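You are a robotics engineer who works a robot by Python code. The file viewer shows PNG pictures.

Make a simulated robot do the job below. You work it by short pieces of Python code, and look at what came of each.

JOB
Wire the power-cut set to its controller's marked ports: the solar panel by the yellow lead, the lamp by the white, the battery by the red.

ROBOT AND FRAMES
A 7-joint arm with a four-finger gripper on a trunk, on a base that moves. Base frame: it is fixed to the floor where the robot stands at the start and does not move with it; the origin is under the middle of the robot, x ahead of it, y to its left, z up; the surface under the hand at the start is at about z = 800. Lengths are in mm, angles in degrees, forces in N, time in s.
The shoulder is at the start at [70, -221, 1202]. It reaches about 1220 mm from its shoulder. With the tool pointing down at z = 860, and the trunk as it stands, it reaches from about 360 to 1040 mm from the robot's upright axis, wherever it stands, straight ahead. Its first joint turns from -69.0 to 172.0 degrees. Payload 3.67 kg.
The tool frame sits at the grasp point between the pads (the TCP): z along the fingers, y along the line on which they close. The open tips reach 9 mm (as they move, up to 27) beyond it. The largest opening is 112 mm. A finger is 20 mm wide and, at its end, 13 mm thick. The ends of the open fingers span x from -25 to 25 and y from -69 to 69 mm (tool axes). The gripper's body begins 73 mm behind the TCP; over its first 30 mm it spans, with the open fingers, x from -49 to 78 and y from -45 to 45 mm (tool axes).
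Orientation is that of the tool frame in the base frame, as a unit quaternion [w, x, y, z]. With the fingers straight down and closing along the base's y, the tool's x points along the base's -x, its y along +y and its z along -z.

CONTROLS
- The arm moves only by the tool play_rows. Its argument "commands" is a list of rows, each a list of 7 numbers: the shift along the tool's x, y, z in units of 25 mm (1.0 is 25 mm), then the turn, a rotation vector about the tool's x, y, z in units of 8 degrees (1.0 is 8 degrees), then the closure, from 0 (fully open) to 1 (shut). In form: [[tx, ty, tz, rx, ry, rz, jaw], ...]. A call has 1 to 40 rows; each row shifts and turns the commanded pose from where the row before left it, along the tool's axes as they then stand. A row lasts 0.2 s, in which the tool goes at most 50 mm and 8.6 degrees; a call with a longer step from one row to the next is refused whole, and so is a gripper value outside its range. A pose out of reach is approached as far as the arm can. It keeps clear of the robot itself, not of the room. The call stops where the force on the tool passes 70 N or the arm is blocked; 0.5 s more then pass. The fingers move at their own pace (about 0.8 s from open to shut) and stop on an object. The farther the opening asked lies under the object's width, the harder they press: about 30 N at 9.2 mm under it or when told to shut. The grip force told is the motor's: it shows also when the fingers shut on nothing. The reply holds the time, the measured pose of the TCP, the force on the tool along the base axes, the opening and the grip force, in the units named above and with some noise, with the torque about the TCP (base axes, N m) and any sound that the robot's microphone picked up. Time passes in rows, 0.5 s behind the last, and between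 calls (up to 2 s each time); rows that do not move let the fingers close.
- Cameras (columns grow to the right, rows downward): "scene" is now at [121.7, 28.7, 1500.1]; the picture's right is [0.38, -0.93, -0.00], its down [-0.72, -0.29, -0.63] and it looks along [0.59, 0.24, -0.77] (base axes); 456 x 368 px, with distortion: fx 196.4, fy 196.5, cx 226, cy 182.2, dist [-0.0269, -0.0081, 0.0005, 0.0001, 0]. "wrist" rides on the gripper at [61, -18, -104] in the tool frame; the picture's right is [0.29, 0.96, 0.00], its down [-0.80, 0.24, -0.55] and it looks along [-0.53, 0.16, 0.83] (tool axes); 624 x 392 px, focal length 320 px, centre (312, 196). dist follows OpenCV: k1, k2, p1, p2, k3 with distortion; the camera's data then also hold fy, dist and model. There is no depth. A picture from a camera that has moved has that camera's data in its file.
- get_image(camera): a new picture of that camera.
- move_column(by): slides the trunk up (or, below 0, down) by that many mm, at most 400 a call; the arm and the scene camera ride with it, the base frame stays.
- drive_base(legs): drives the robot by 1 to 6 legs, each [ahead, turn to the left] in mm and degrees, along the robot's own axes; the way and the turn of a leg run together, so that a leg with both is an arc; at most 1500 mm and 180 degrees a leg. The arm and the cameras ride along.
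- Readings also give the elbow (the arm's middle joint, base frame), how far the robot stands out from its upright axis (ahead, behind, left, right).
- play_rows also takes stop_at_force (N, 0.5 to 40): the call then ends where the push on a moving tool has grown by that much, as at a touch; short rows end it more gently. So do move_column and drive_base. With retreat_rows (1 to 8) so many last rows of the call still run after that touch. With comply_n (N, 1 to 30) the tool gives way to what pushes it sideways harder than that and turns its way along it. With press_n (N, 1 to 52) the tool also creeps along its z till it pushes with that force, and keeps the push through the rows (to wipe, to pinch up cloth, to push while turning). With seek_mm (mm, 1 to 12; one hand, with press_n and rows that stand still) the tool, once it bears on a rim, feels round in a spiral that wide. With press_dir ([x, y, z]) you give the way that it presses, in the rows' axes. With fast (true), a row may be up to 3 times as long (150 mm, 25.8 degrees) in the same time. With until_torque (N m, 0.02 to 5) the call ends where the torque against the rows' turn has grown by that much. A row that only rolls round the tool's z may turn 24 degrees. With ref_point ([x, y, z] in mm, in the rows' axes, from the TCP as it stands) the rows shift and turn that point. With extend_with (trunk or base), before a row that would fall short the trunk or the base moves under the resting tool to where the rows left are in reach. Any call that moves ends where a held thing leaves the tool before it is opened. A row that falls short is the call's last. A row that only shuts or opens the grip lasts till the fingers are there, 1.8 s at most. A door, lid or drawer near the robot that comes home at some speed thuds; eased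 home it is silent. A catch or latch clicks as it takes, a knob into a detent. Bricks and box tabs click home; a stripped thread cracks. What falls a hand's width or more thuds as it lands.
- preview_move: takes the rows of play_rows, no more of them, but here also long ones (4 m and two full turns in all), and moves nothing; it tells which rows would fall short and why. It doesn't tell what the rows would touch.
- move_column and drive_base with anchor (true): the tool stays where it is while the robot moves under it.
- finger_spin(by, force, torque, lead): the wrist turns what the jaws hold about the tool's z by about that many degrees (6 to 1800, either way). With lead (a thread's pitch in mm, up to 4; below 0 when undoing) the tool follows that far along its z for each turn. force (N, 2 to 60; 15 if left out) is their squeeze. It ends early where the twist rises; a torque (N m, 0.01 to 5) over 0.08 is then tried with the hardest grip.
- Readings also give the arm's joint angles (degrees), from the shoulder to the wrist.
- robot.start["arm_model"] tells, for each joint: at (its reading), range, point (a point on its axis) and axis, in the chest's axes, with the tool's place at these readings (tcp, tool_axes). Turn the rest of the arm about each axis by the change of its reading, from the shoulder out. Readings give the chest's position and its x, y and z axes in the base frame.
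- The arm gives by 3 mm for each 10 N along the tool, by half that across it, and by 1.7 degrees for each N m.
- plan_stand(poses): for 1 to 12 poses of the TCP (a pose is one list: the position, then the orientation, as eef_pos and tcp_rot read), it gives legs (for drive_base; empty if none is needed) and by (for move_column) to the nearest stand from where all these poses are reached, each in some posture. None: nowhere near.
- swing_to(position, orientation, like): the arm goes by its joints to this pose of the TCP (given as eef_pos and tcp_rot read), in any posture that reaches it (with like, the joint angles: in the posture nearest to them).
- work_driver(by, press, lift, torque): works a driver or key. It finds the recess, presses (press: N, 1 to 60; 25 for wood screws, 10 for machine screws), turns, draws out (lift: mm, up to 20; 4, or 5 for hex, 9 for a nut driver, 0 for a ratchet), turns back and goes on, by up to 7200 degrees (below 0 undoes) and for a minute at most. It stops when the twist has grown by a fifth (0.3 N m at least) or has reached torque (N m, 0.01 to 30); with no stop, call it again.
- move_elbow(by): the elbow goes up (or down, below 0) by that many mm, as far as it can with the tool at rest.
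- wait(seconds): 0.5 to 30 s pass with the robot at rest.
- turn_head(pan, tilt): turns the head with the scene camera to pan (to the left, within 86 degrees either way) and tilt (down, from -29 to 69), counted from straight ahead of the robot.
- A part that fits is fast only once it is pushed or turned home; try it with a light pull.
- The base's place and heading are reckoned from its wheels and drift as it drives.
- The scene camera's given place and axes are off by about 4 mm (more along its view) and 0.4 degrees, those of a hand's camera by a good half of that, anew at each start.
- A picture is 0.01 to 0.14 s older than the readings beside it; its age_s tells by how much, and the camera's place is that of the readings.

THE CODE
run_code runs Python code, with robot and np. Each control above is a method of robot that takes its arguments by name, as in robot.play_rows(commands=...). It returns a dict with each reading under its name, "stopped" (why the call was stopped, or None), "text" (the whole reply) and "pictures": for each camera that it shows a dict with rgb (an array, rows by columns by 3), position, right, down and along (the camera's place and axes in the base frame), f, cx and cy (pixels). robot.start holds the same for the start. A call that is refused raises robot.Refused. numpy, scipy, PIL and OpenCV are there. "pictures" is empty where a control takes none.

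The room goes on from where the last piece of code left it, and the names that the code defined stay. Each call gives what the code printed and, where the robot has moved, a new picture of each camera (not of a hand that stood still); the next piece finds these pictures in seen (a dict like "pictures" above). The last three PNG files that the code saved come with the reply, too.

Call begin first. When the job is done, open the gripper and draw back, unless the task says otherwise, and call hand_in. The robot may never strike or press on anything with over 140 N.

Request:
begin()

```text
The code runs in /workdir/runs/start0.
time: 0.0
eef_pos: [496.2, 211.2, 1149.8]
tcp_rot: [0.0, 0.0, 1.0, 0.0]
contact_force: [0.1, -0.3, 0.5]
torque: [-0.04, 0.0, 0.01]
grip_width: 112.2
gripper_force: 0.0
joint angles: [123.3, 7.8, 79.1, 110.8, 119.8, 74.2, -84.4]
elbow: [506.9, -257.1, 1481.9]
trunk travel left (down, up): [-650.0, 190.0]
robot x, y, heading: [4.2, 1.5, -0.2]
stands out: [597.0, 280.0, 300.0, 336.0]
chest position: [0.9, -0.3, 1204.3]
chest axes: [[1.0, 0.0, -0.0002], [0.0, 1.0, 0.0001], [0.0002, -0.0001, 1.0]]
head pan, tilt: [22.1, 50.7]
at 0 s; pictures: scene, wrist
```

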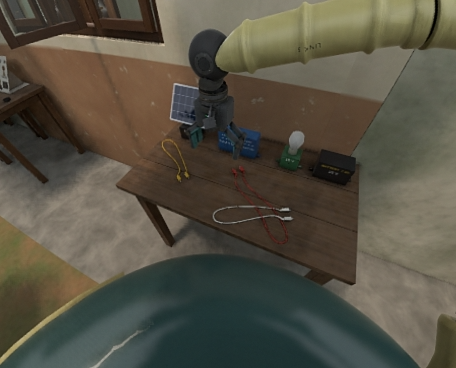

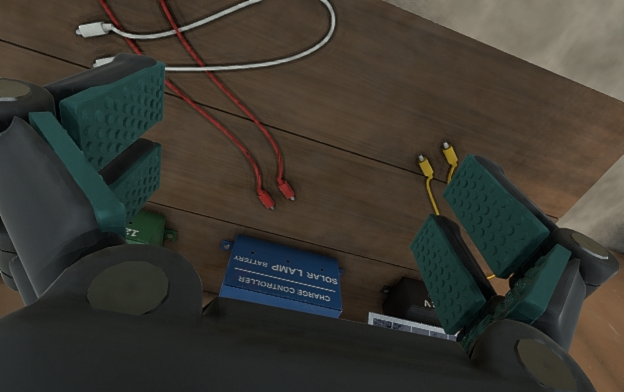

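```python
import numpy as np, cv2
from PIL import Image
s=robot.start
print(s.keys())
print(s['arm_model'])
for k,p in s['pictures'].items():
    print(k,{a:(b if a!='rgb' else b.shape) for a,b in p.items()})
    Image.fromarray(p['rgb']).resize((p['rgb'].shape[1]*3,p['rgb'].shape[0]*3),Image.LANCZOS).save(k+'_big.png')
```

```text
dict_keys(['stopped', 'text', 'time', 'eef_pos', 'tcp_rot', 'contact_force', 'torque', 'grip_width', 'gripper_force', 'joint angles', 'elbow', 'trunk travel left (down, up)', 'robot x, y, heading', 'stands out', 'chest position', 'chest axes', 'head pan, tilt', 'pictures', 'arm_model'])
{'at': [123.28, 7.77, 79.14, 110.77, 119.77, 74.22, -84.36], 'range': [[-66.0, 170.0], [-23.0, 147.0], [-147.0, 147.0], [2.0, 144.0], [-164.0, 164.0], [-115.0, 115.0], [-172.0, 172.0]], 'point': [[69.8, -136.0, -2.9], [69.8, -221.3, -2.9], [199.0, -242.4, 82.0], [508.3, -256.0, 276.8], [525.1, -100.9, 252.5], [494.7, 211.7, 163.7], [494.7, 211.7, 108.7]], 'axis': [[0.0, -1.0, 0.0001], [0.5488, -0.0001, -0.836], [0.8283, -0.1352, 0.5438], [-0.5177, 0.1868, 0.8349], [-0.0933, 0.9577, -0.2721], [-0.9953, -0.0971, -0.0007], [0.0008, -0.0001, -1.0]], 'slides': [False, False, False, False, False, False, False], 'tcp': [494.8, 211.6, -57.8], 'tool_axes': [[-1.0, 0.0012, -0.0008], [0.0012, 1.0, -0.0001], [0.0008, -0.0001, -1.0]]}
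scene {'position': array([ 121.7,   28.7, 1500.1]), 'right': array([ 3.755e-01, -9.268e-01, -2.000e-04]), 'down': array([-0.717 , -0.2904, -0.6337]), 'along': array([ 0.5872,  0.2381, -0.7736]), 'f': 196.4, 'cx': 226.0, 'cy': 182.2, 'fy': 196.5, 'dist': array([-0.0269, -0.0081,  0.0005,  0.0001,  0.    ]), 'model': 'radial', 'age_s': 0.025, 'rgb': (368, 456, 3)}
wrist {'position': array([ 435.1,  194.3, 1252.4]), 'right': array([-2.871e-01,  9.579e-01,  1.000e-04]), 'down': array([0.7974, 0.2389, 0.5542]), 'along': array([ 0.5309,  0.1592, -0.8324]), 'f': 320.0, 'cx': 312.0, 'cy': 196.0, 'age_s': 0.037, 'rgb': (392, 624, 3)}
at 0 s; pictures: scene_big.png, wrist_big.png
```

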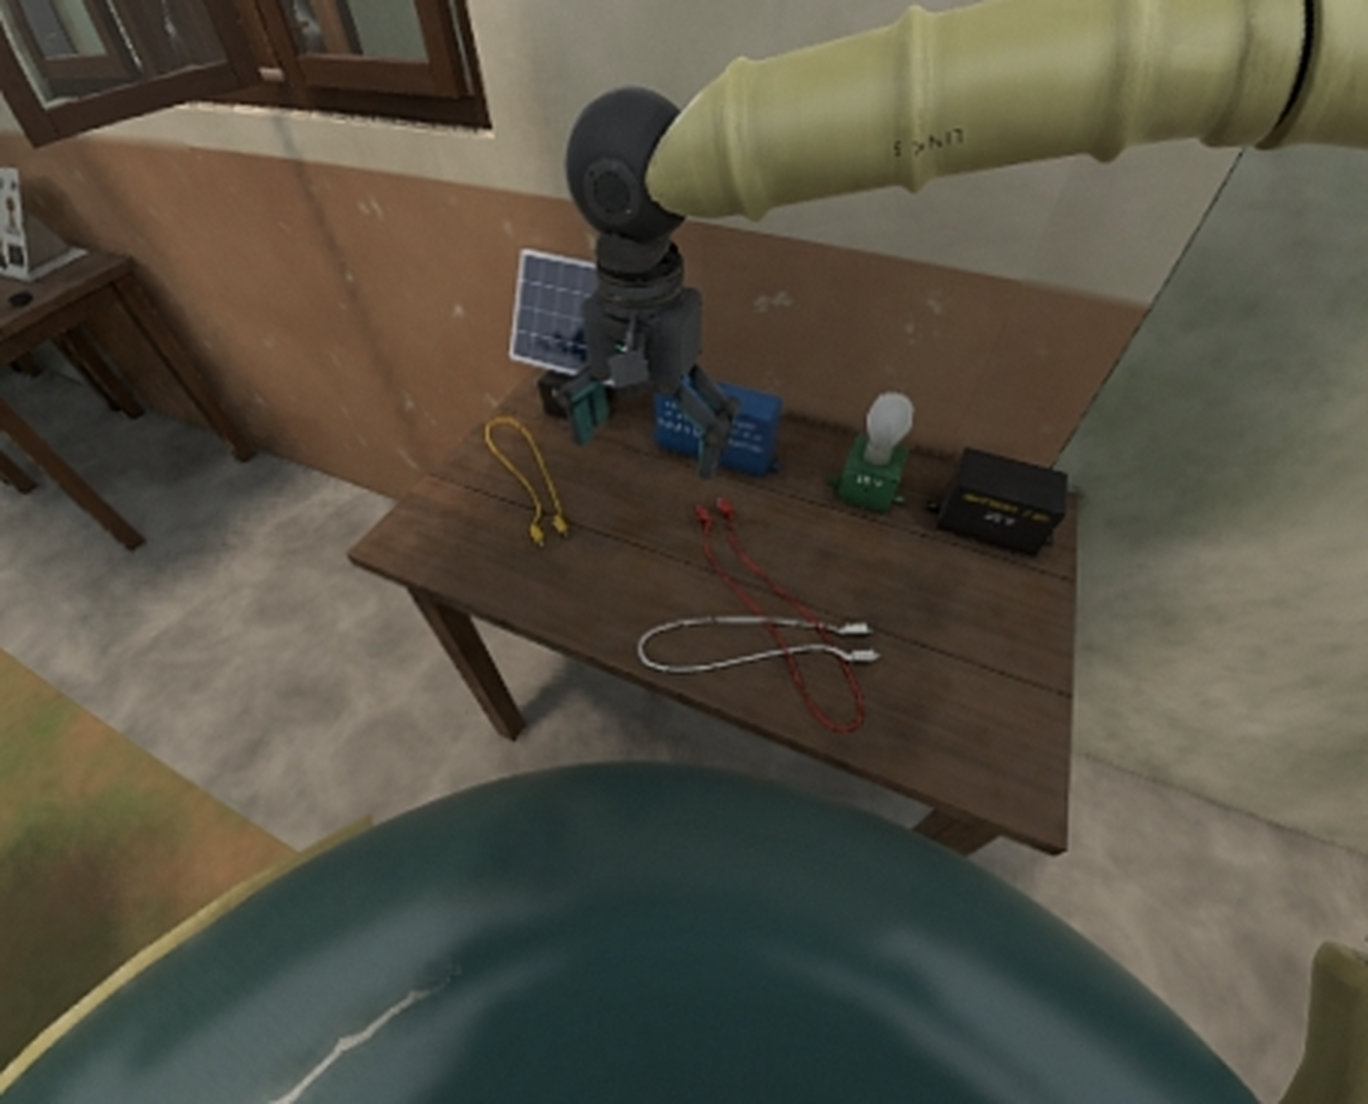

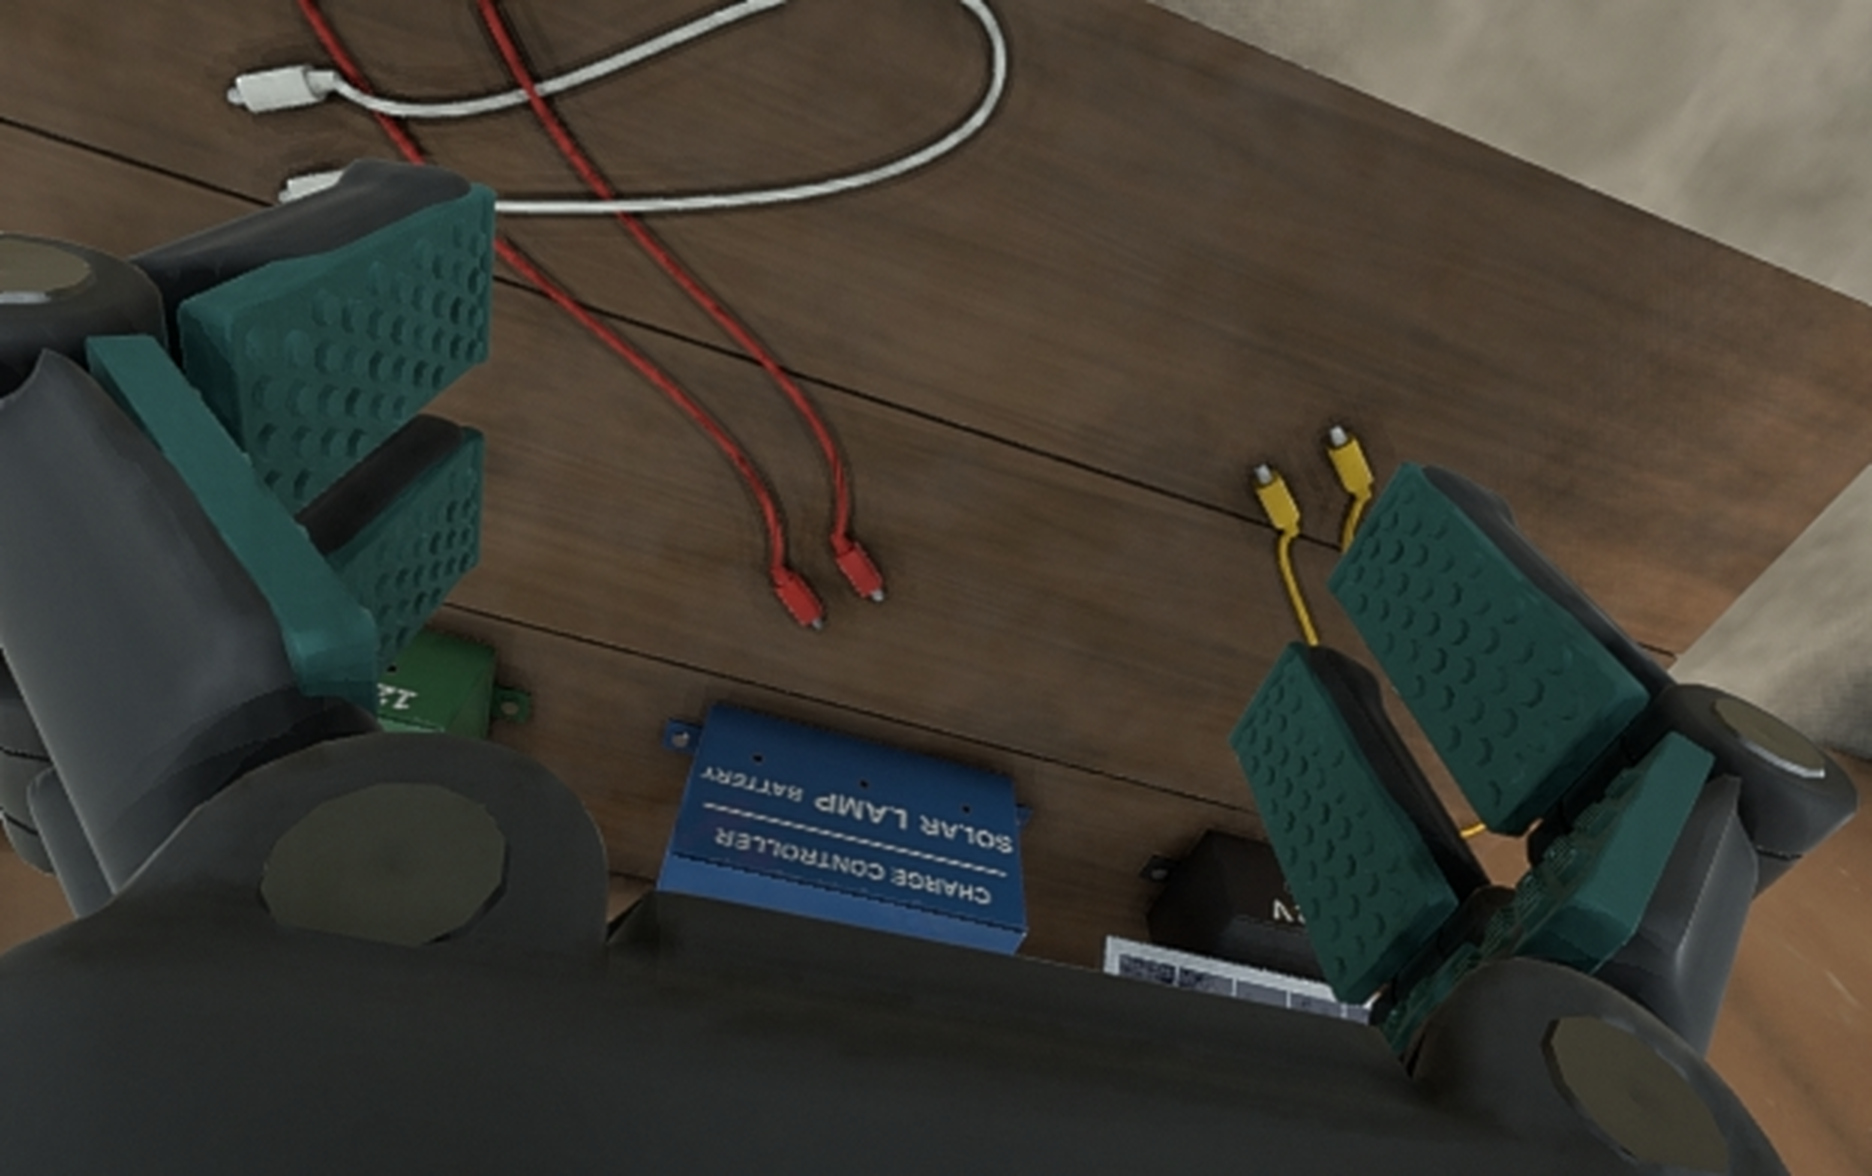

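```python
from scipy.spatial.transform import Rotation as Rot
np.set_printoptions(precision=2,suppress=True)
def q2R(q): return Rot.from_quat([q[1],q[2],q[3],q[0]]).as_matrix()
def R2q(R):
    q=Rot.from_matrix(R).as_quat(); return [float(q[3]),float(q[0]),float(q[1]),float(q[2])]
def ray(p,u,v):
    if 'dist' in p:
        K=np.array([[p['f'],0,p['cx']],[0,p.get('fy',p['f']),p['cy']],[0,0,1]])
        x,y=cv2.undistortPoints(np.array([[[u,v]]],float),K,np.array(p['dist'],float))[0,0]
    else: x,y=(u-p['cx'])/p['f'],(v-p['cy'])/p['f']
    d=np.array(p['along'])+x*np.array(p['right'])+y*np.array(p['down'])
    return np.array(p['position'],float),d/np.linalg.norm(d)
def onz(p,u,v,z):
    o,d=ray(p,u,v); return o+d*(z-o[2])/d[2]
def onplane(p,u,v,P,n):
    o,d=ray(p,u,v); return o+d*((np.array(P)-o)@n)/(d@n)
def proj(p,X):
    d=np.array(X,float)-p['position']; z=d@p['along']; x=d@p['right']/z; y=d@p['down']/z
    if 'dist' in p:
        k1,k2,p1,p2,k3=p['dist']; r2=x*x+y*y; k=1+k1*r2+k2*r2*r2+k3*r2**3
        x,y=x*k+2*p1*x*y+p2*(r2+2*x*x),y*k+p1*(r2+2*y*y)+2*p2*x*y
    return np.array([p['cx']+p['f']*x,p['cy']+p.get('fy',p['f'])*y])
def tri(obs):
    A=np.zeros((3,3));b=np.zeros(3)
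    for p,u,v in obs:
        o,d=ray(p,u,v);M=np.eye(3)-np.outer(d,d);A+=M;b+=M@o
    X=np.linalg.solve(A,b)
    return X,[proj(p,X)-[u,v] for p,u,v in obs]
S0=s['pictures']['scene'];W0=s['pictures']['wrist']
def b3(u,v): return ((u+.5)/3-.5,(v+.5)/3-.5)
for n,a,b in [('red1',(702,516),(860,570)),('red2',(725,508),(798,597)),('y1',(537,535),(1350,465)),('y2',(560,524),(1277,503)),('w1',(865,656),(275,88))]:
    print(n,tri([(S0,*b3(*a)),(W0,*b3(*b))]),onz(W0,*b3(*b),806))
for n,a in [('t_fl',(350,555)),('t_fr',(1065,850)),('t_br',(1080,495)),('ctrl_l',(657,447)),('ctrl_r',(770,475)),('lamp_l',(838,502)),('lamp_r',(890,513)),('bat_l',(937,530)),('bat_r',(1038,553)),('sol_l',(545,415)),('w2',(857,628)),('wloop',(640,650)),('rloop',(848,730)),('yloop',(500,418))]:
    print(n,onz(S0,*b3(*a),800))
```

```text
red1 (array([722.56, 234.39, 804.19]), [array([-0.33,  0.18]), array([-0.9 ,  0.56])]) [719.94 235.4  806.  ]
red2 (array([747.44, 204.94, 809.19]), [array([-0.41,  0.3 ]), array([-1.11,  0.9 ])]) [747.4  206.43 806.  ]
y1 (array([580.38, 450.13, 820.13]), [array([-0.43, -0.25]), array([-1.47, -0.6 ])]) [585.42 461.19 806.  ]
y2 (array([607.42, 422.95, 827.46]), [array([-0.21, -0.09]), array([-0.7 , -0.22])]) [616.18 435.74 806.  ]
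w1 (array([560.05, -53.07, 814.46]), [array([-0.73,  0.56]), array([-2.38,  1.75])]) [559.56 -54.84 806.  ]
t_fl [450.09 706.88 800.  ]
t_fr [ 414.55 -310.35  800.  ]
t_br [1012.96 -338.66  800.  ]
ctrl_l [853.71 367.9  800.  ]
ctrl_r [860.25 160.17 800.  ]
lamp_l [841.    38.34 800.  ]
lamp_r [848.57 -45.36 800.  ]
bat_l [ 839.91 -120.86  800.  ]
bat_r [ 851.08 -272.75  800.  ]
sol_l [858.24 600.62 800.  ]
w2 [612.36 -38.35 800.  ]
wloop [468.44 225.97 800.  ]
rloop [462.57 -57.3  800.  ]
yloop [818.93 675.14 800.  ]
at 0 s; pictures: none, as the robot has not moved
```

```python
st={'r':s,'jaw':0.0}
def upd(r):
    st['r']=r; return r
def cur():
    r=st['r']; return np.array(r['eef_pos'],float),q2R(r['tcp_rot'])
RD=np.array([[-1,0,0],[0,1,0],[0,0,-1.]])
def ori(yaw=0,tilt=0,roll=0):
    # yaw about base z, tilt: fingers lean forward (toward heading), roll about heading
    return Rot.from_euler('z',yaw,degrees=True).as_matrix()@Rot.from_euler('x',roll,degrees=True).as_matrix()@Rot.from_euler('y',-tilt,degrees=True).as_matrix()@RD
def mkrows(p0,R0,p1,R1,jaw,step=25,astep=6,n=None):
    rv=Rot.from_matrix(R0.T@R1).as_rotvec(); ang=np.degrees(np.linalg.norm(rv))
    if n is None: n=max(1,int(np.ceil(max(np.linalg.norm(p1-p0)/step,ang/astep))))
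    rows=[];R=R0.copy();dR=Rot.from_rotvec(rv/n).as_matrix()
    for i in range(n):
        t=R.T@(p1-p0)/n
        rows.append([*map(float,t/25),*map(float,np.degrees(rv)/n/8),float(jaw)]);R=R@dR
    return rows
def show(r=None):
    r=r or st['r']; R=q2R(r['tcp_rot'])
    print('t',r['time'],'pos',r['eef_pos'],'z',R[:,2].round(3).tolist(),'y',R[:,1].round(3).tolist(),'F',r['contact_force'],'T',r['torque'],'w',r['grip_width'],'gf',r['gripper_force'],'stop',r['stopped'])
def goto(p,R=None,jaw=None,step=25,astep=6,quiet=False,**kw):
    p0,R0=cur()
    if R is None:R=R0
    if jaw is None: jaw=st['jaw']
    st['jaw']=jaw
    rows=mkrows(p0,R0,np.array(p,float),R,jaw,step,astep)
    while rows:
        r=upd(robot.play_rows(commands=rows[:40],**kw));rows=rows[40:]
        if r['stopped']: break
    if not quiet or r['stopped']: show(r)
    return r
def prev(p,R):
    p0,R0=cur()
    print(robot.preview_move(commands=mkrows(p0,R0,np.array(p,float),R,st['jaw'],50,8))['text'])
pics={}
def snap(name,cam='wrist',scale=2,save=True):
    r=robot.get_image(camera=cam); p=r['pictures'][cam]; pics[name]=p
    if save: Image.fromarray(p['rgb']).resize((p['rgb'].shape[1]*scale,p['rgb'].shape[0]*scale),Image.LANCZOS).save(name+'.png')
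    return p
def crop(p,u0,v0,u1,v1,sc,name,gam=1.0,grid=10,marks=()):
    if isinstance(p,str): p=pics[p]
    a=p['rgb'][v0:v1,u0:u1].astype(np.float32)/255
    a=(a**gam*255).astype(np.uint8)
    a=cv2.resize(a,None,fx=sc,fy=sc,interpolation=cv2.INTER_CUBIC)
    a=np.ascontiguousarray(a)
    for u in range((u0//grid+1)*grid,u1,grid):
        x=int((u-u0+.5)*sc);cv2.line(a,(x,0),(x,8),(255,255,0),1);cv2.putText(a,str(u),(x-12,20),0,0.38,(255,255,0),1)
    for v in range((v0//grid+1)*grid,v1,grid):
        y=int((v-v0+.5)*sc);cv2.line(a,(0,y),(8,y),(255,255,0),1);cv2.putText(a,str(v),(10,y+4),0,0.38,(255,255,0),1)
    for m in marks:
        cv2.drawMarker(a,(int((m[0]-u0+.5)*sc),int((m[1]-v0+.5)*sc)),(0,255,255),cv2.MARKER_CROSS,9,1)
    Image.fromarray(a).save(name+'.png')
prev([700,250,920],ori(0,25))
r=goto([700,250,920],ori(0,25))
print(r['text'])
snap('c1')
```

```text
every row is in reach
t 3.8 pos [697.4, 250.3, 917.4] z [0.424, 0.001, -0.906] y [-0.004, 1.0, -0.001] F [0.2, -0.3, 0.4] T [0.01, 0.01, -0.01] w 112.2 gf 0.0 stop None
time: 3.8
eef_pos: [697.4, 250.3, 917.4]
tcp_rot: [0.217, -0.002, 0.976, 0.0]
contact_force: [0.2, -0.3, 0.4]
torque: [0.01, 0.01, -0.01]
grip_width: 112.2
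gripper_force: 0.0
joint angles: [112.2, -4.5, 57.0, 97.0, 82.1, 57.9, -75.6]
elbow: [557.4, -151.2, 1376.4]
joints allow a turn about the tool's z of: [300.0, -90.0]
trunk travel left (down, up): [-650.0, 190.0]
robot x, y, heading: [4.2, 1.5, -0.2]
stands out: [726.0, 280.0, 329.0, 300.0]
chest position: [1.2, -0.1, 1204.3]
chest axes: [[1.0, 0.0, -0.0004], [0.0, 1.0, 0.0], [0.0004, 0.0, 1.0]]
head pan, tilt: [22.1, 50.7]
at 4 s; pictures: scene, wrist, c1.png
```

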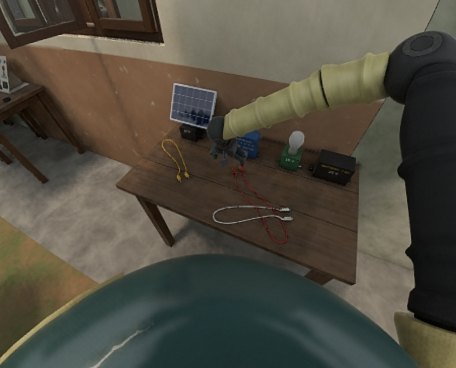

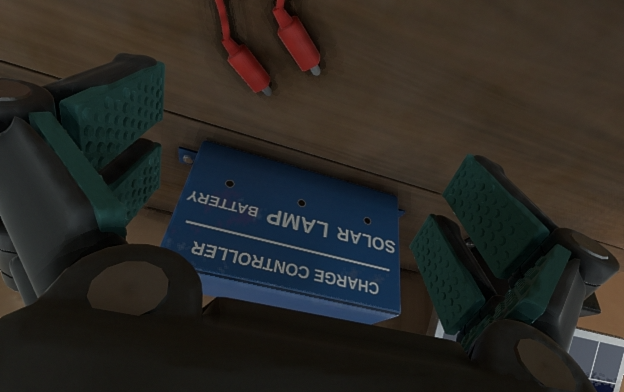

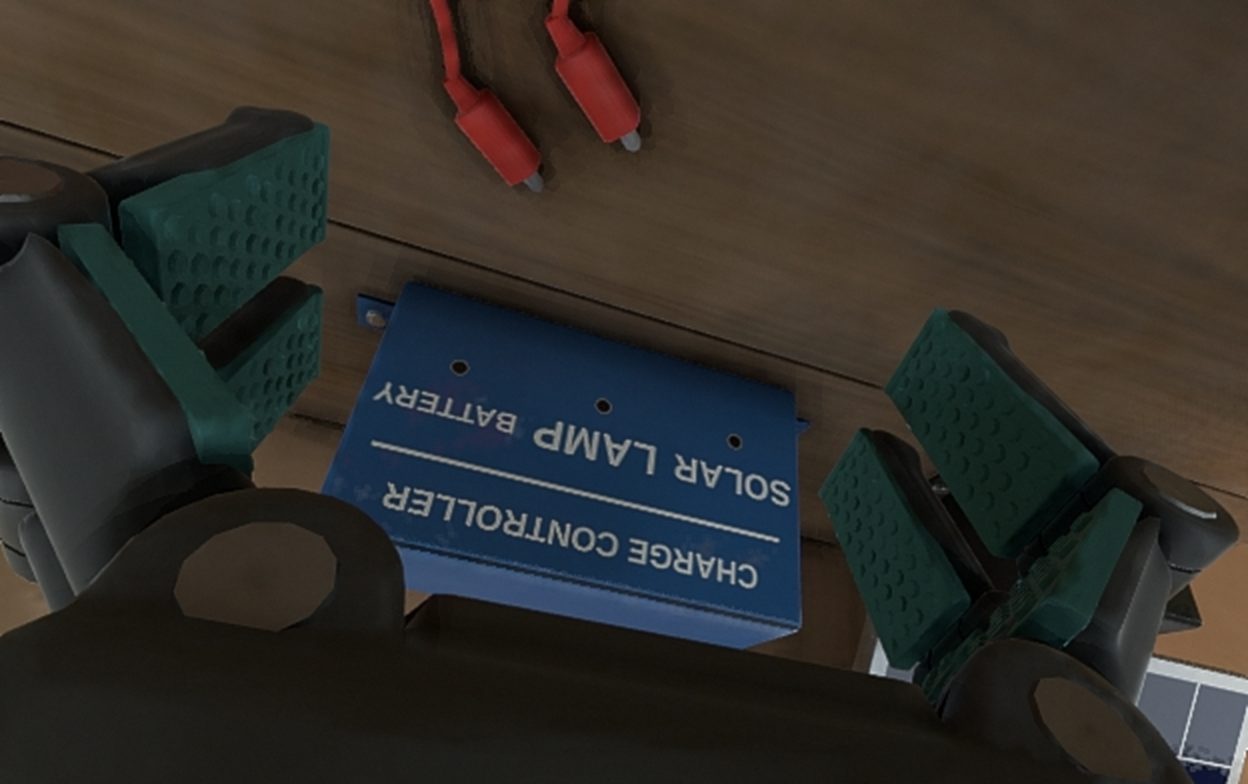

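```python
poses={}
def snap(name,cam='wrist',scale=2,save=True):
    r=robot.get_image(camera=cam); p=r['pictures'][cam]; pics[name]=p
    if 'eef_pos' in r: upd(r)
    poses[name]=cur()
    if save: Image.fromarray(p['rgb']).resize((p['rgb'].shape[1]*scale,p['rgb'].shape[0]*scale),Image.LANCZOS).save(name+'.png')
    return p
poses['c1']=cur()
goto([770,250,880],ori(0,35)); snap('c2')
goto([750,0,900],ori(0,35)); snap('l1')
goto([750,-190,900],ori(0,35)); snap('b1')
print(st['r']['text'])
```

```text
t 5.0 pos [770.7, 249.4, 881.6] z [0.567, -0.004, -0.824] y [0.008, 1.0, 0.0] F [0.1, -0.6, 0.1] T [0.01, -0.03, 0.03] w 112.2 gf 0.0 stop None
t 7.6 pos [750.8, 0.6, 899.2] z [0.578, -0.001, -0.816] y [-0.003, 1.0, -0.003] F [-0.2, 0.4, 0.1] T [0.03, 0.04, 0.03] w 112.2 gf 0.1 stop None
t 9.7 pos [750.6, -191.2, 899.2] z [0.578, -0.001, -0.816] y [-0.003, 1.0, -0.003] F [0.7, 0.2, 0.5] T [0.03, 0.01, 0.03] w 112.2 gf 0.0 stop None
time: 9.7
eef_pos: [750.6, -191.2, 899.2]
tcp_rot: [0.303, -0.002, 0.953, -0.001]
contact_force: [0.7, 0.2, 0.5]
torque: [0.03, 0.01, 0.03]
grip_width: 112.2
gripper_force: 0.0
joint angles: [123.4, 32.8, 30.4, 119.7, 46.9, 41.9, -72.5]
elbow: [461.5, -487.9, 1421.7]
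joints allow a turn about the tool's z of: [310.0, -210.0]
trunk travel left (down, up): [-650.0, 190.0]
robot x, y, heading: [4.2, 1.5, -0.2]
stands out: [776.0, 280.0, 300.0, 581.0]
chest position: [-0.3, -0.1, 1203.8]
chest axes: [[1.0, 0.0001, -0.0002], [-0.0001, 1.0, 0.0005], [0.0002, -0.0005, 1.0]]
head pan, tilt: [22.1, 50.7]
at 10 s; pictures: scene, wrist, c2.png, l1.png, b1.png
```

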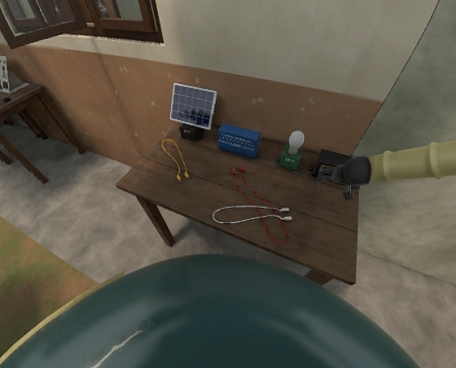

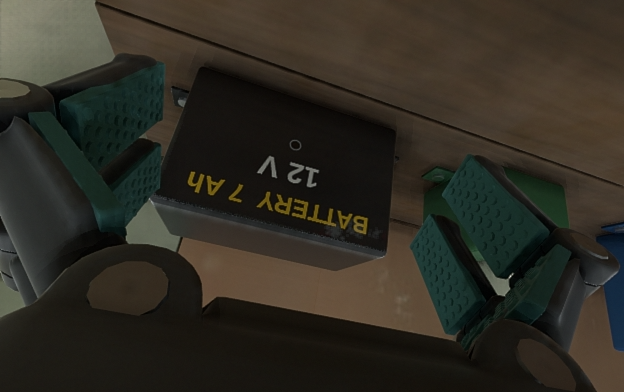

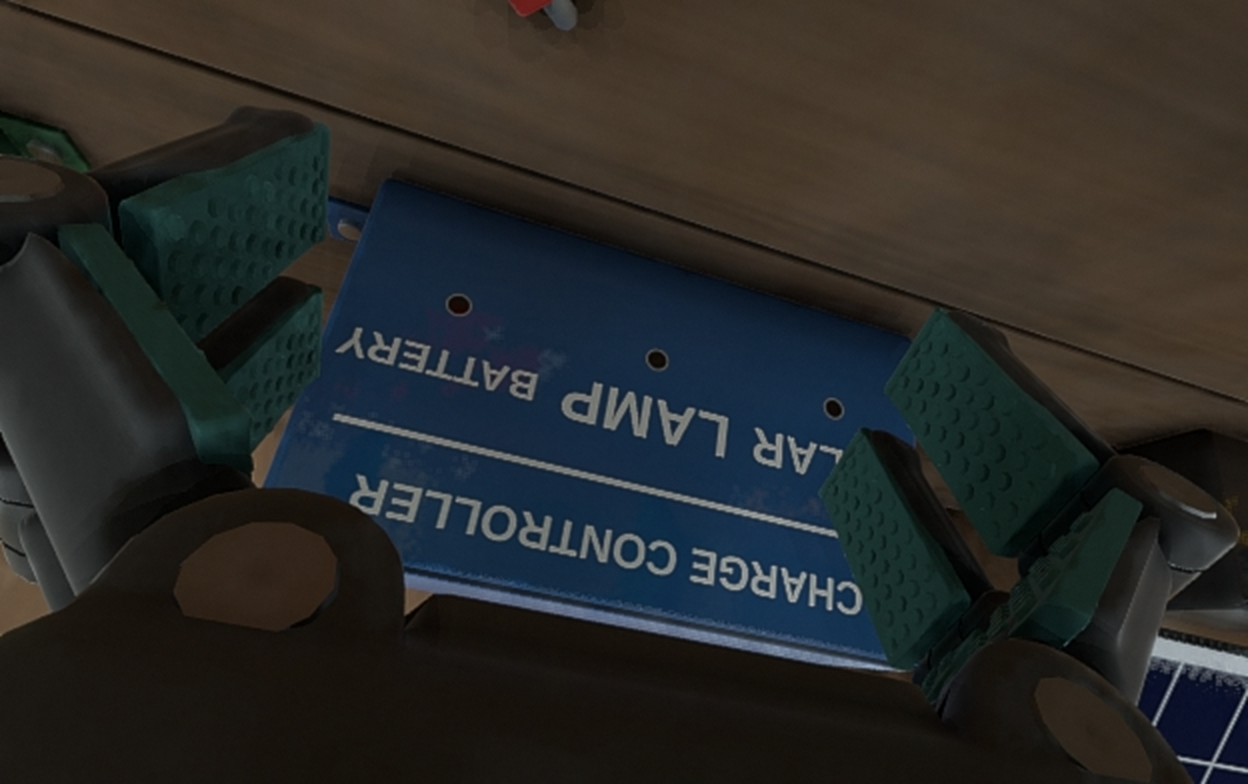

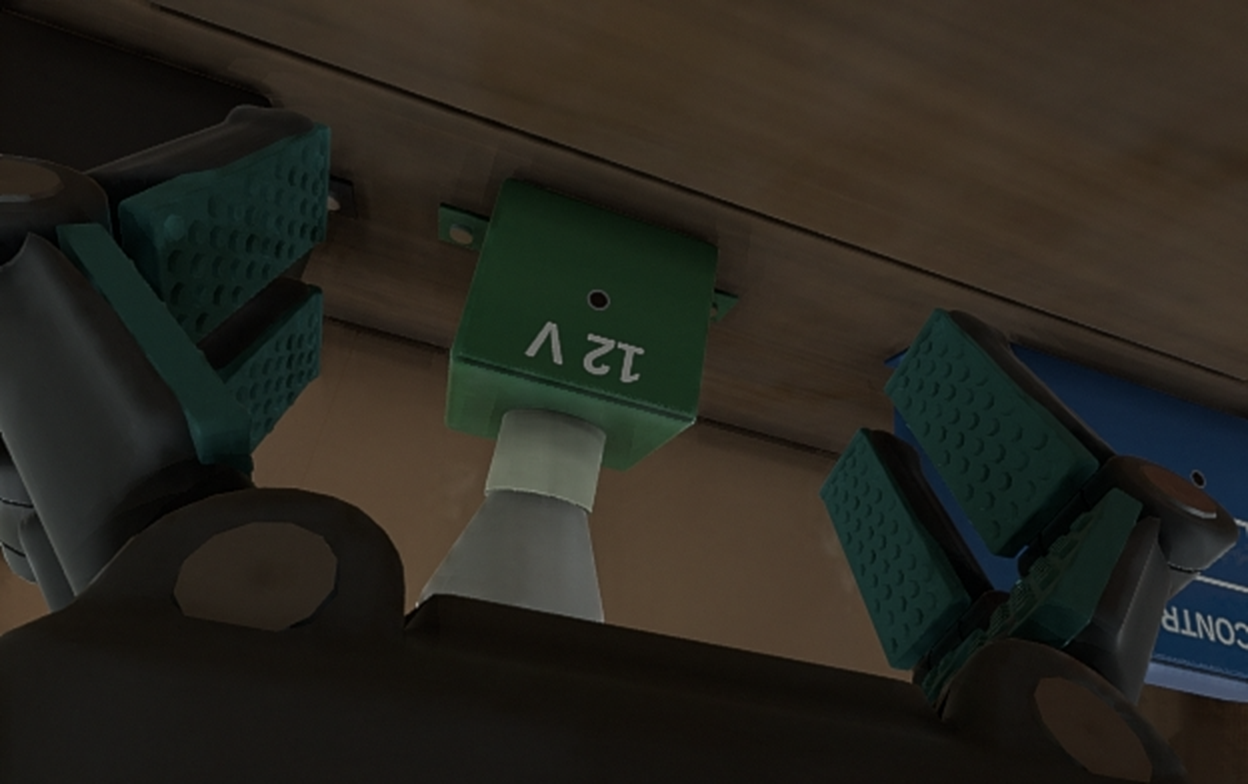

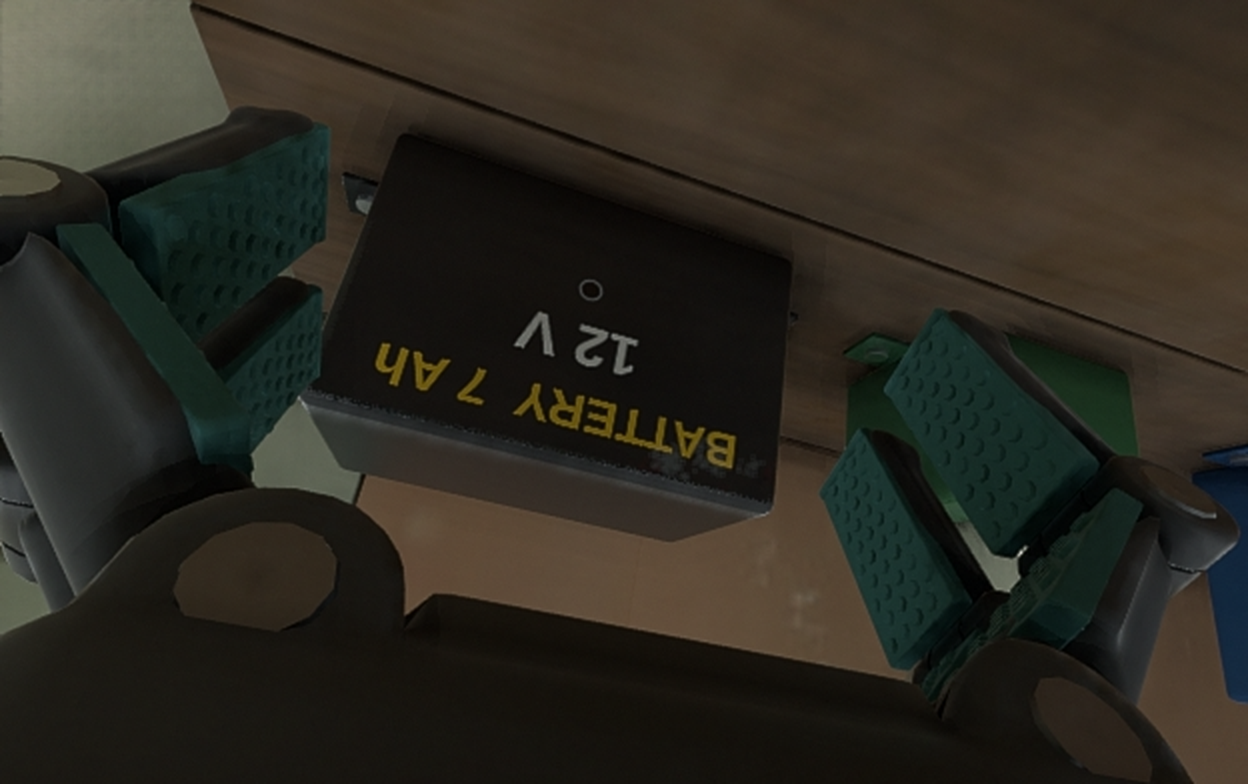

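```python
def b2(u,v): return ((u+.5)/2-.5,(v+.5)/2-.5)
for n,a,b in [('cb',(460,367),(459,304)),('cl',(603,406),(657,359)),('cs',(735,441),(834,408))]:
    print(n,tri([(pics['c1'],*b2(*a)),(pics['c2'],*b2(*b))]))
for nm in ['c1','c2','l1','b1']:
    p=pics[nm];P,R=poses[nm]
    print(nm,R.T@(p['position']-P),R.T@p['right'],R.T@p['down'],R.T@p['along'],p['age_s'])
goto([790,-215,870],ori(0,45)); snap('b2')
goto([750,-100,900],ori(0,35),quiet=True)
goto([790,-25,870],ori(0,45)); snap('l2')
goto([740,120,900],ori(0,35),quiet=True)
goto([790,230,870],ori(0,45)); snap('c3')
```

```text
cb (array([843.68, 206.45, 839.51]), [array([0.08, 0.04]), array([-0.14, -0.06])])
cl (array([844.07, 270.9 , 840.99]), [array([ 0.28, -0.14]), array([-0.44,  0.17])])
cs (array([844.21, 334.25, 842.29]), [array([ 0.14, -0.18]), array([-0.28,  0.2 ])])
c1 [  58.54  -17.78 -102.99] [ 0.29  0.96 -0.  ] [-0.8   0.24 -0.55] [-0.53  0.16  0.83] 0.024
c2 [  61.5   -18.48 -103.67] [ 0.29  0.96 -0.  ] [-0.8   0.24 -0.55] [-0.53  0.16  0.83] 0.026
l1 [  59.11  -17.61 -103.73] [ 0.29  0.96 -0.  ] [-0.8   0.24 -0.56] [-0.53  0.16  0.83] 0.024
b1 [  61.65  -17.5  -105.16] [ 0.29  0.96 -0.  ] [-0.8   0.24 -0.56] [-0.53  0.16  0.83] 0.022
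t 10.7 pos [788.6, -214.1, 870.3] z [0.705, 0.0, -0.709] y [0.003, 1.0, 0.003] F [0.5, 0.4, 0.0] T [0.02, -0.03, -0.03] w 112.2 gf 0.0 stop None
t 13.5 pos [791.8, -22.4, 870.8] z [0.703, 0.0, -0.711] y [0.003, 1.0, 0.003] F [0.8, -0.9, 0.6] T [0.04, 0.04, 0.01] w 112.2 gf 0.1 stop None
t 16.7 pos [790.4, 230.7, 870.5] z [0.706, -0.002, -0.708] y [0.001, 1.0, -0.002] F [0.0, -0.6, 0.4] T [0.0, 0.0, -0.02] w 112.2 gf 0.0 stop None
at 17 s; pictures: scene, wrist, b2.png, l2.png, c3.png
```

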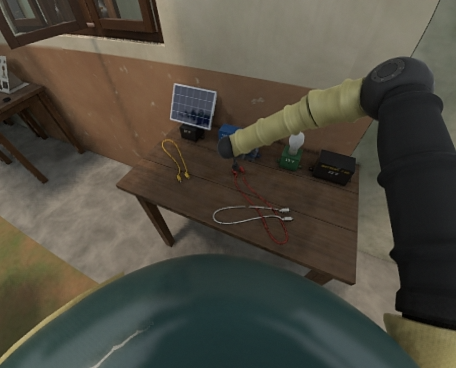

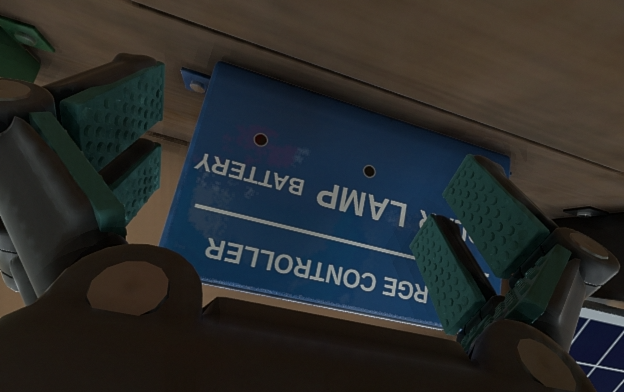

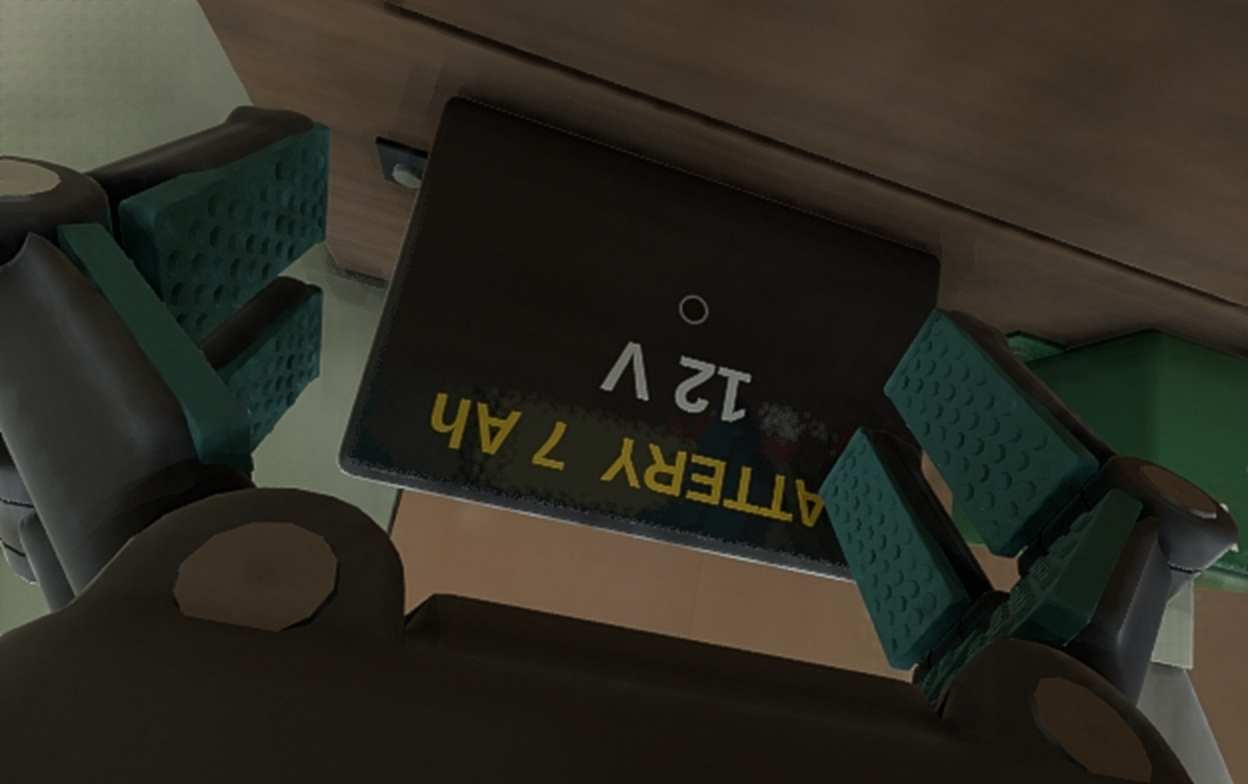

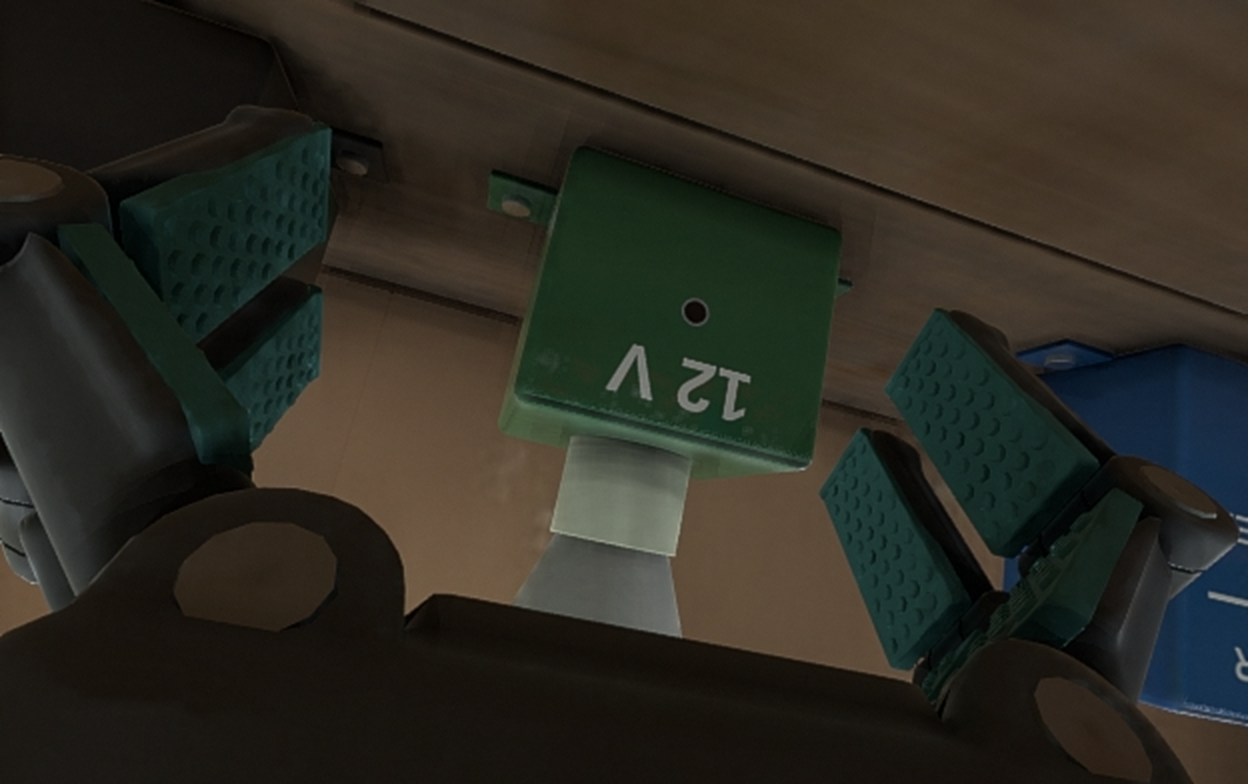

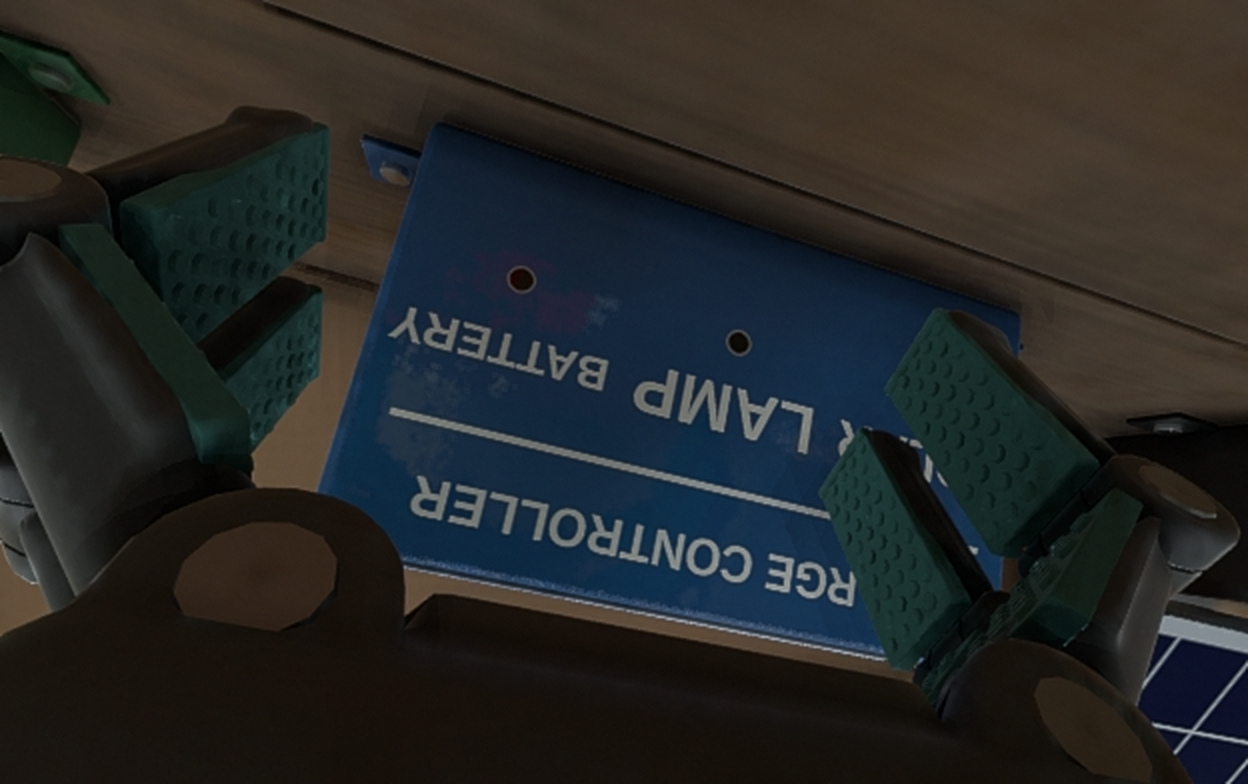

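```python
for i in range(5):
    r=robot.get_image(camera='wrist');p=r['pictures']['wrist']
    print(list(r.keys()) if i==0 else '',r.get('eef_pos'),r.get('time'),p['position'],p['along'].tolist())
for i in range(4):
    r=robot.wait(seconds=0.5);print(r['eef_pos'],r['tcp_rot'],r['contact_force'],r['joint angles'])
print(tri([(pics['b1'],*b2(591,290)),(pics['b2'],*b2(694,309))]))
print(tri([(pics['l1'],*b2(598,299)),(pics['l2'],*b2(695,311))]))
print(tri([(pics['c1'],*b2(460,367)),(pics['c2'],*b2(459,304)),(pics['c3'],*b2(521,279))]))
print(tri([(pics['c1'],*b2(603,406)),(pics['c2'],*b2(657,359)),(pics['c3'],*b2(738,342))]))
```

```text
['stopped', 'text', 'taken', 'pictures'] None None [675.3 213.  901.3] [0.9639, 0.1577, -0.2144]
 None None [675.3 213.  901.3] [0.9639, 0.1577, -0.2144]
 None None [675.3 213.  901.3] [0.9639, 0.1577, -0.2144]
 None None [675.3 213.  901.3] [0.9639, 0.1577, -0.2144]
 None None [675.3 213.  901.3] [0.9639, 0.1577, -0.2144]
[790.2, 230.3, 870.8] [0.382, -0.001, 0.924, 0.0] [-0.2, -0.6, -0.1] [107.3, -6.7, 49.3, 92.7, 55.5, 58.9, -60.6]
[790.2, 230.4, 870.7] [0.382, -0.001, 0.924, 0.0] [0.3, 0.3, 0.0] [107.3, -6.7, 49.3, 92.7, 55.5, 58.9, -60.6]
[790.5, 230.3, 870.4] [0.382, -0.001, 0.924, 0.0] [-0.5, 0.6, -0.4] [107.3, -6.7, 49.2, 92.6, 55.5, 58.9, -60.6]
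[790.4, 230.3, 870.4] [0.382, -0.001, 0.924, 0.0] [-0.3, 0.9, 0.3] [107.3, -6.7, 49.2, 92.6, 55.5, 58.9, -60.6]
(array([ 828.97, -192.33,  838.72]), [array([ 0.09, -0.09]), array([-0.14,  0.11])])
(array([839.06,   2.17, 838.24]), [array([-0.61,  0.34]), array([ 0.75, -0.46])])
(array([841.91, 206.49, 840.6 ]), [array([-0.1 ,  0.03]), array([-0.56,  0.13]), array([ 0.74, -0.19])])
(array([846.04, 271.06, 840.09]), [array([0.07, 0.08]), array([-0.84,  0.19]), array([ 0.78, -0.33])])
at 19 s; pictures: scene, wrist
```

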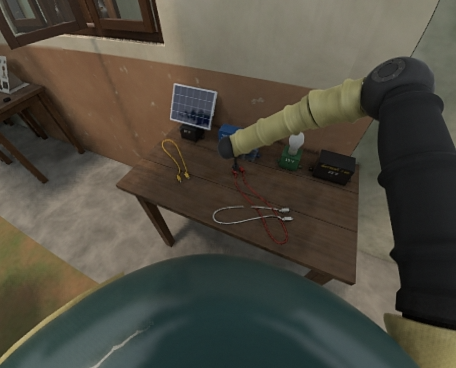

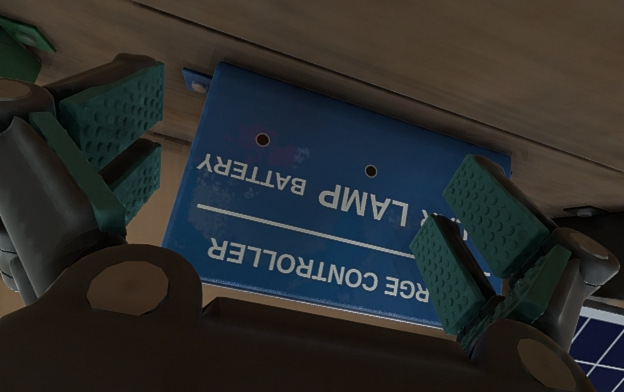

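```python
def look(name,t=1.0,**k):
    upd(robot.wait(seconds=t)); return snap(name,**k)
look('c3b',0.5,save=False)
goto([720,300,900],ori(0,35),quiet=True);look('c4',save=False)
prev([700,500,900],ori(0,35))
prev([800,540,845],ori(0,20))
prev([800,540,845],ori(0,60)@Rot.from_euler('z',180,degrees=True).as_matrix())
goto([700,500,900],ori(0,35));look('s1')
print(st['r']['text'])
```

```text
would fall short: row 5 (row 5: joint 2 at its end (1 is at the shoulder); short by 4.0 mm and 0.0 degrees; another posture of the arm reaches the last pose; with extend_with the robot looks for a place from which the rows are in reach)
would fall short: row 5, 6 (row 5: joint 2 at its end (1 is at the shoulder); short by 34.0 mm and 2.0 degrees; no clear posture reaches the last pose from here; it does with the tool turned by [20.0, -21.0, 7.0] degrees about the base axes; with extend_with the robot looks for a place from which the rows are in reach)
would fall short: row 13, 14, 15, 16, 17, 18, 19, 20, 21, 22, 23 (row 13: joint 2, 7 at its end (1 is at the shoulder); short by 13.0 mm and 8.0 degrees; no clear posture reaches the last pose from here; it does with the tool turned by [15.0, 0.0, 26.0] degrees about the base axes; with extend_with the robot looks for a place from which the rows are in reach)
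t 24.4 pos [697.8, 499.6, 903.1] z [0.574, 0.0, -0.819] y [0.0, 1.0, 0.0] F [-0.2, -0.9, -0.4] T [0.01, -0.04, 0.01] w 112.2 gf 0.1 stop None
time: 25.4
eef_pos: [698.0, 499.5, 903.0]
tcp_rot: [0.301, 0.0, 0.954, 0.0]
contact_force: [-0.3, 0.9, 0.6]
mean force: [0.07, 0.05, 0.02]
torque: [0.01, 0.01, -0.03]
grip_width: 112.2
gripper_force: 0.0
joint angles: [75.6, -23.6, 90.8, 64.5, 40.1, 89.0, -91.9]
elbow: [517.4, 16.9, 1086.6]
trunk travel left (down, up): [-650.0, 190.0]
robot x, y, heading: [4.2, 1.5, -0.2]
stands out: [724.0, 280.0, 577.0, 310.0]
chest position: [0.1, 0.8, 1204.4]
chest axes: [[1.0, 0.0, -0.0002], [0.0, 1.0, -0.0001], [0.0002, 0.0001, 1.0]]
head pan, tilt: [22.1, 50.7]
at 25 s; pictures: scene, wrist, s1.png
```

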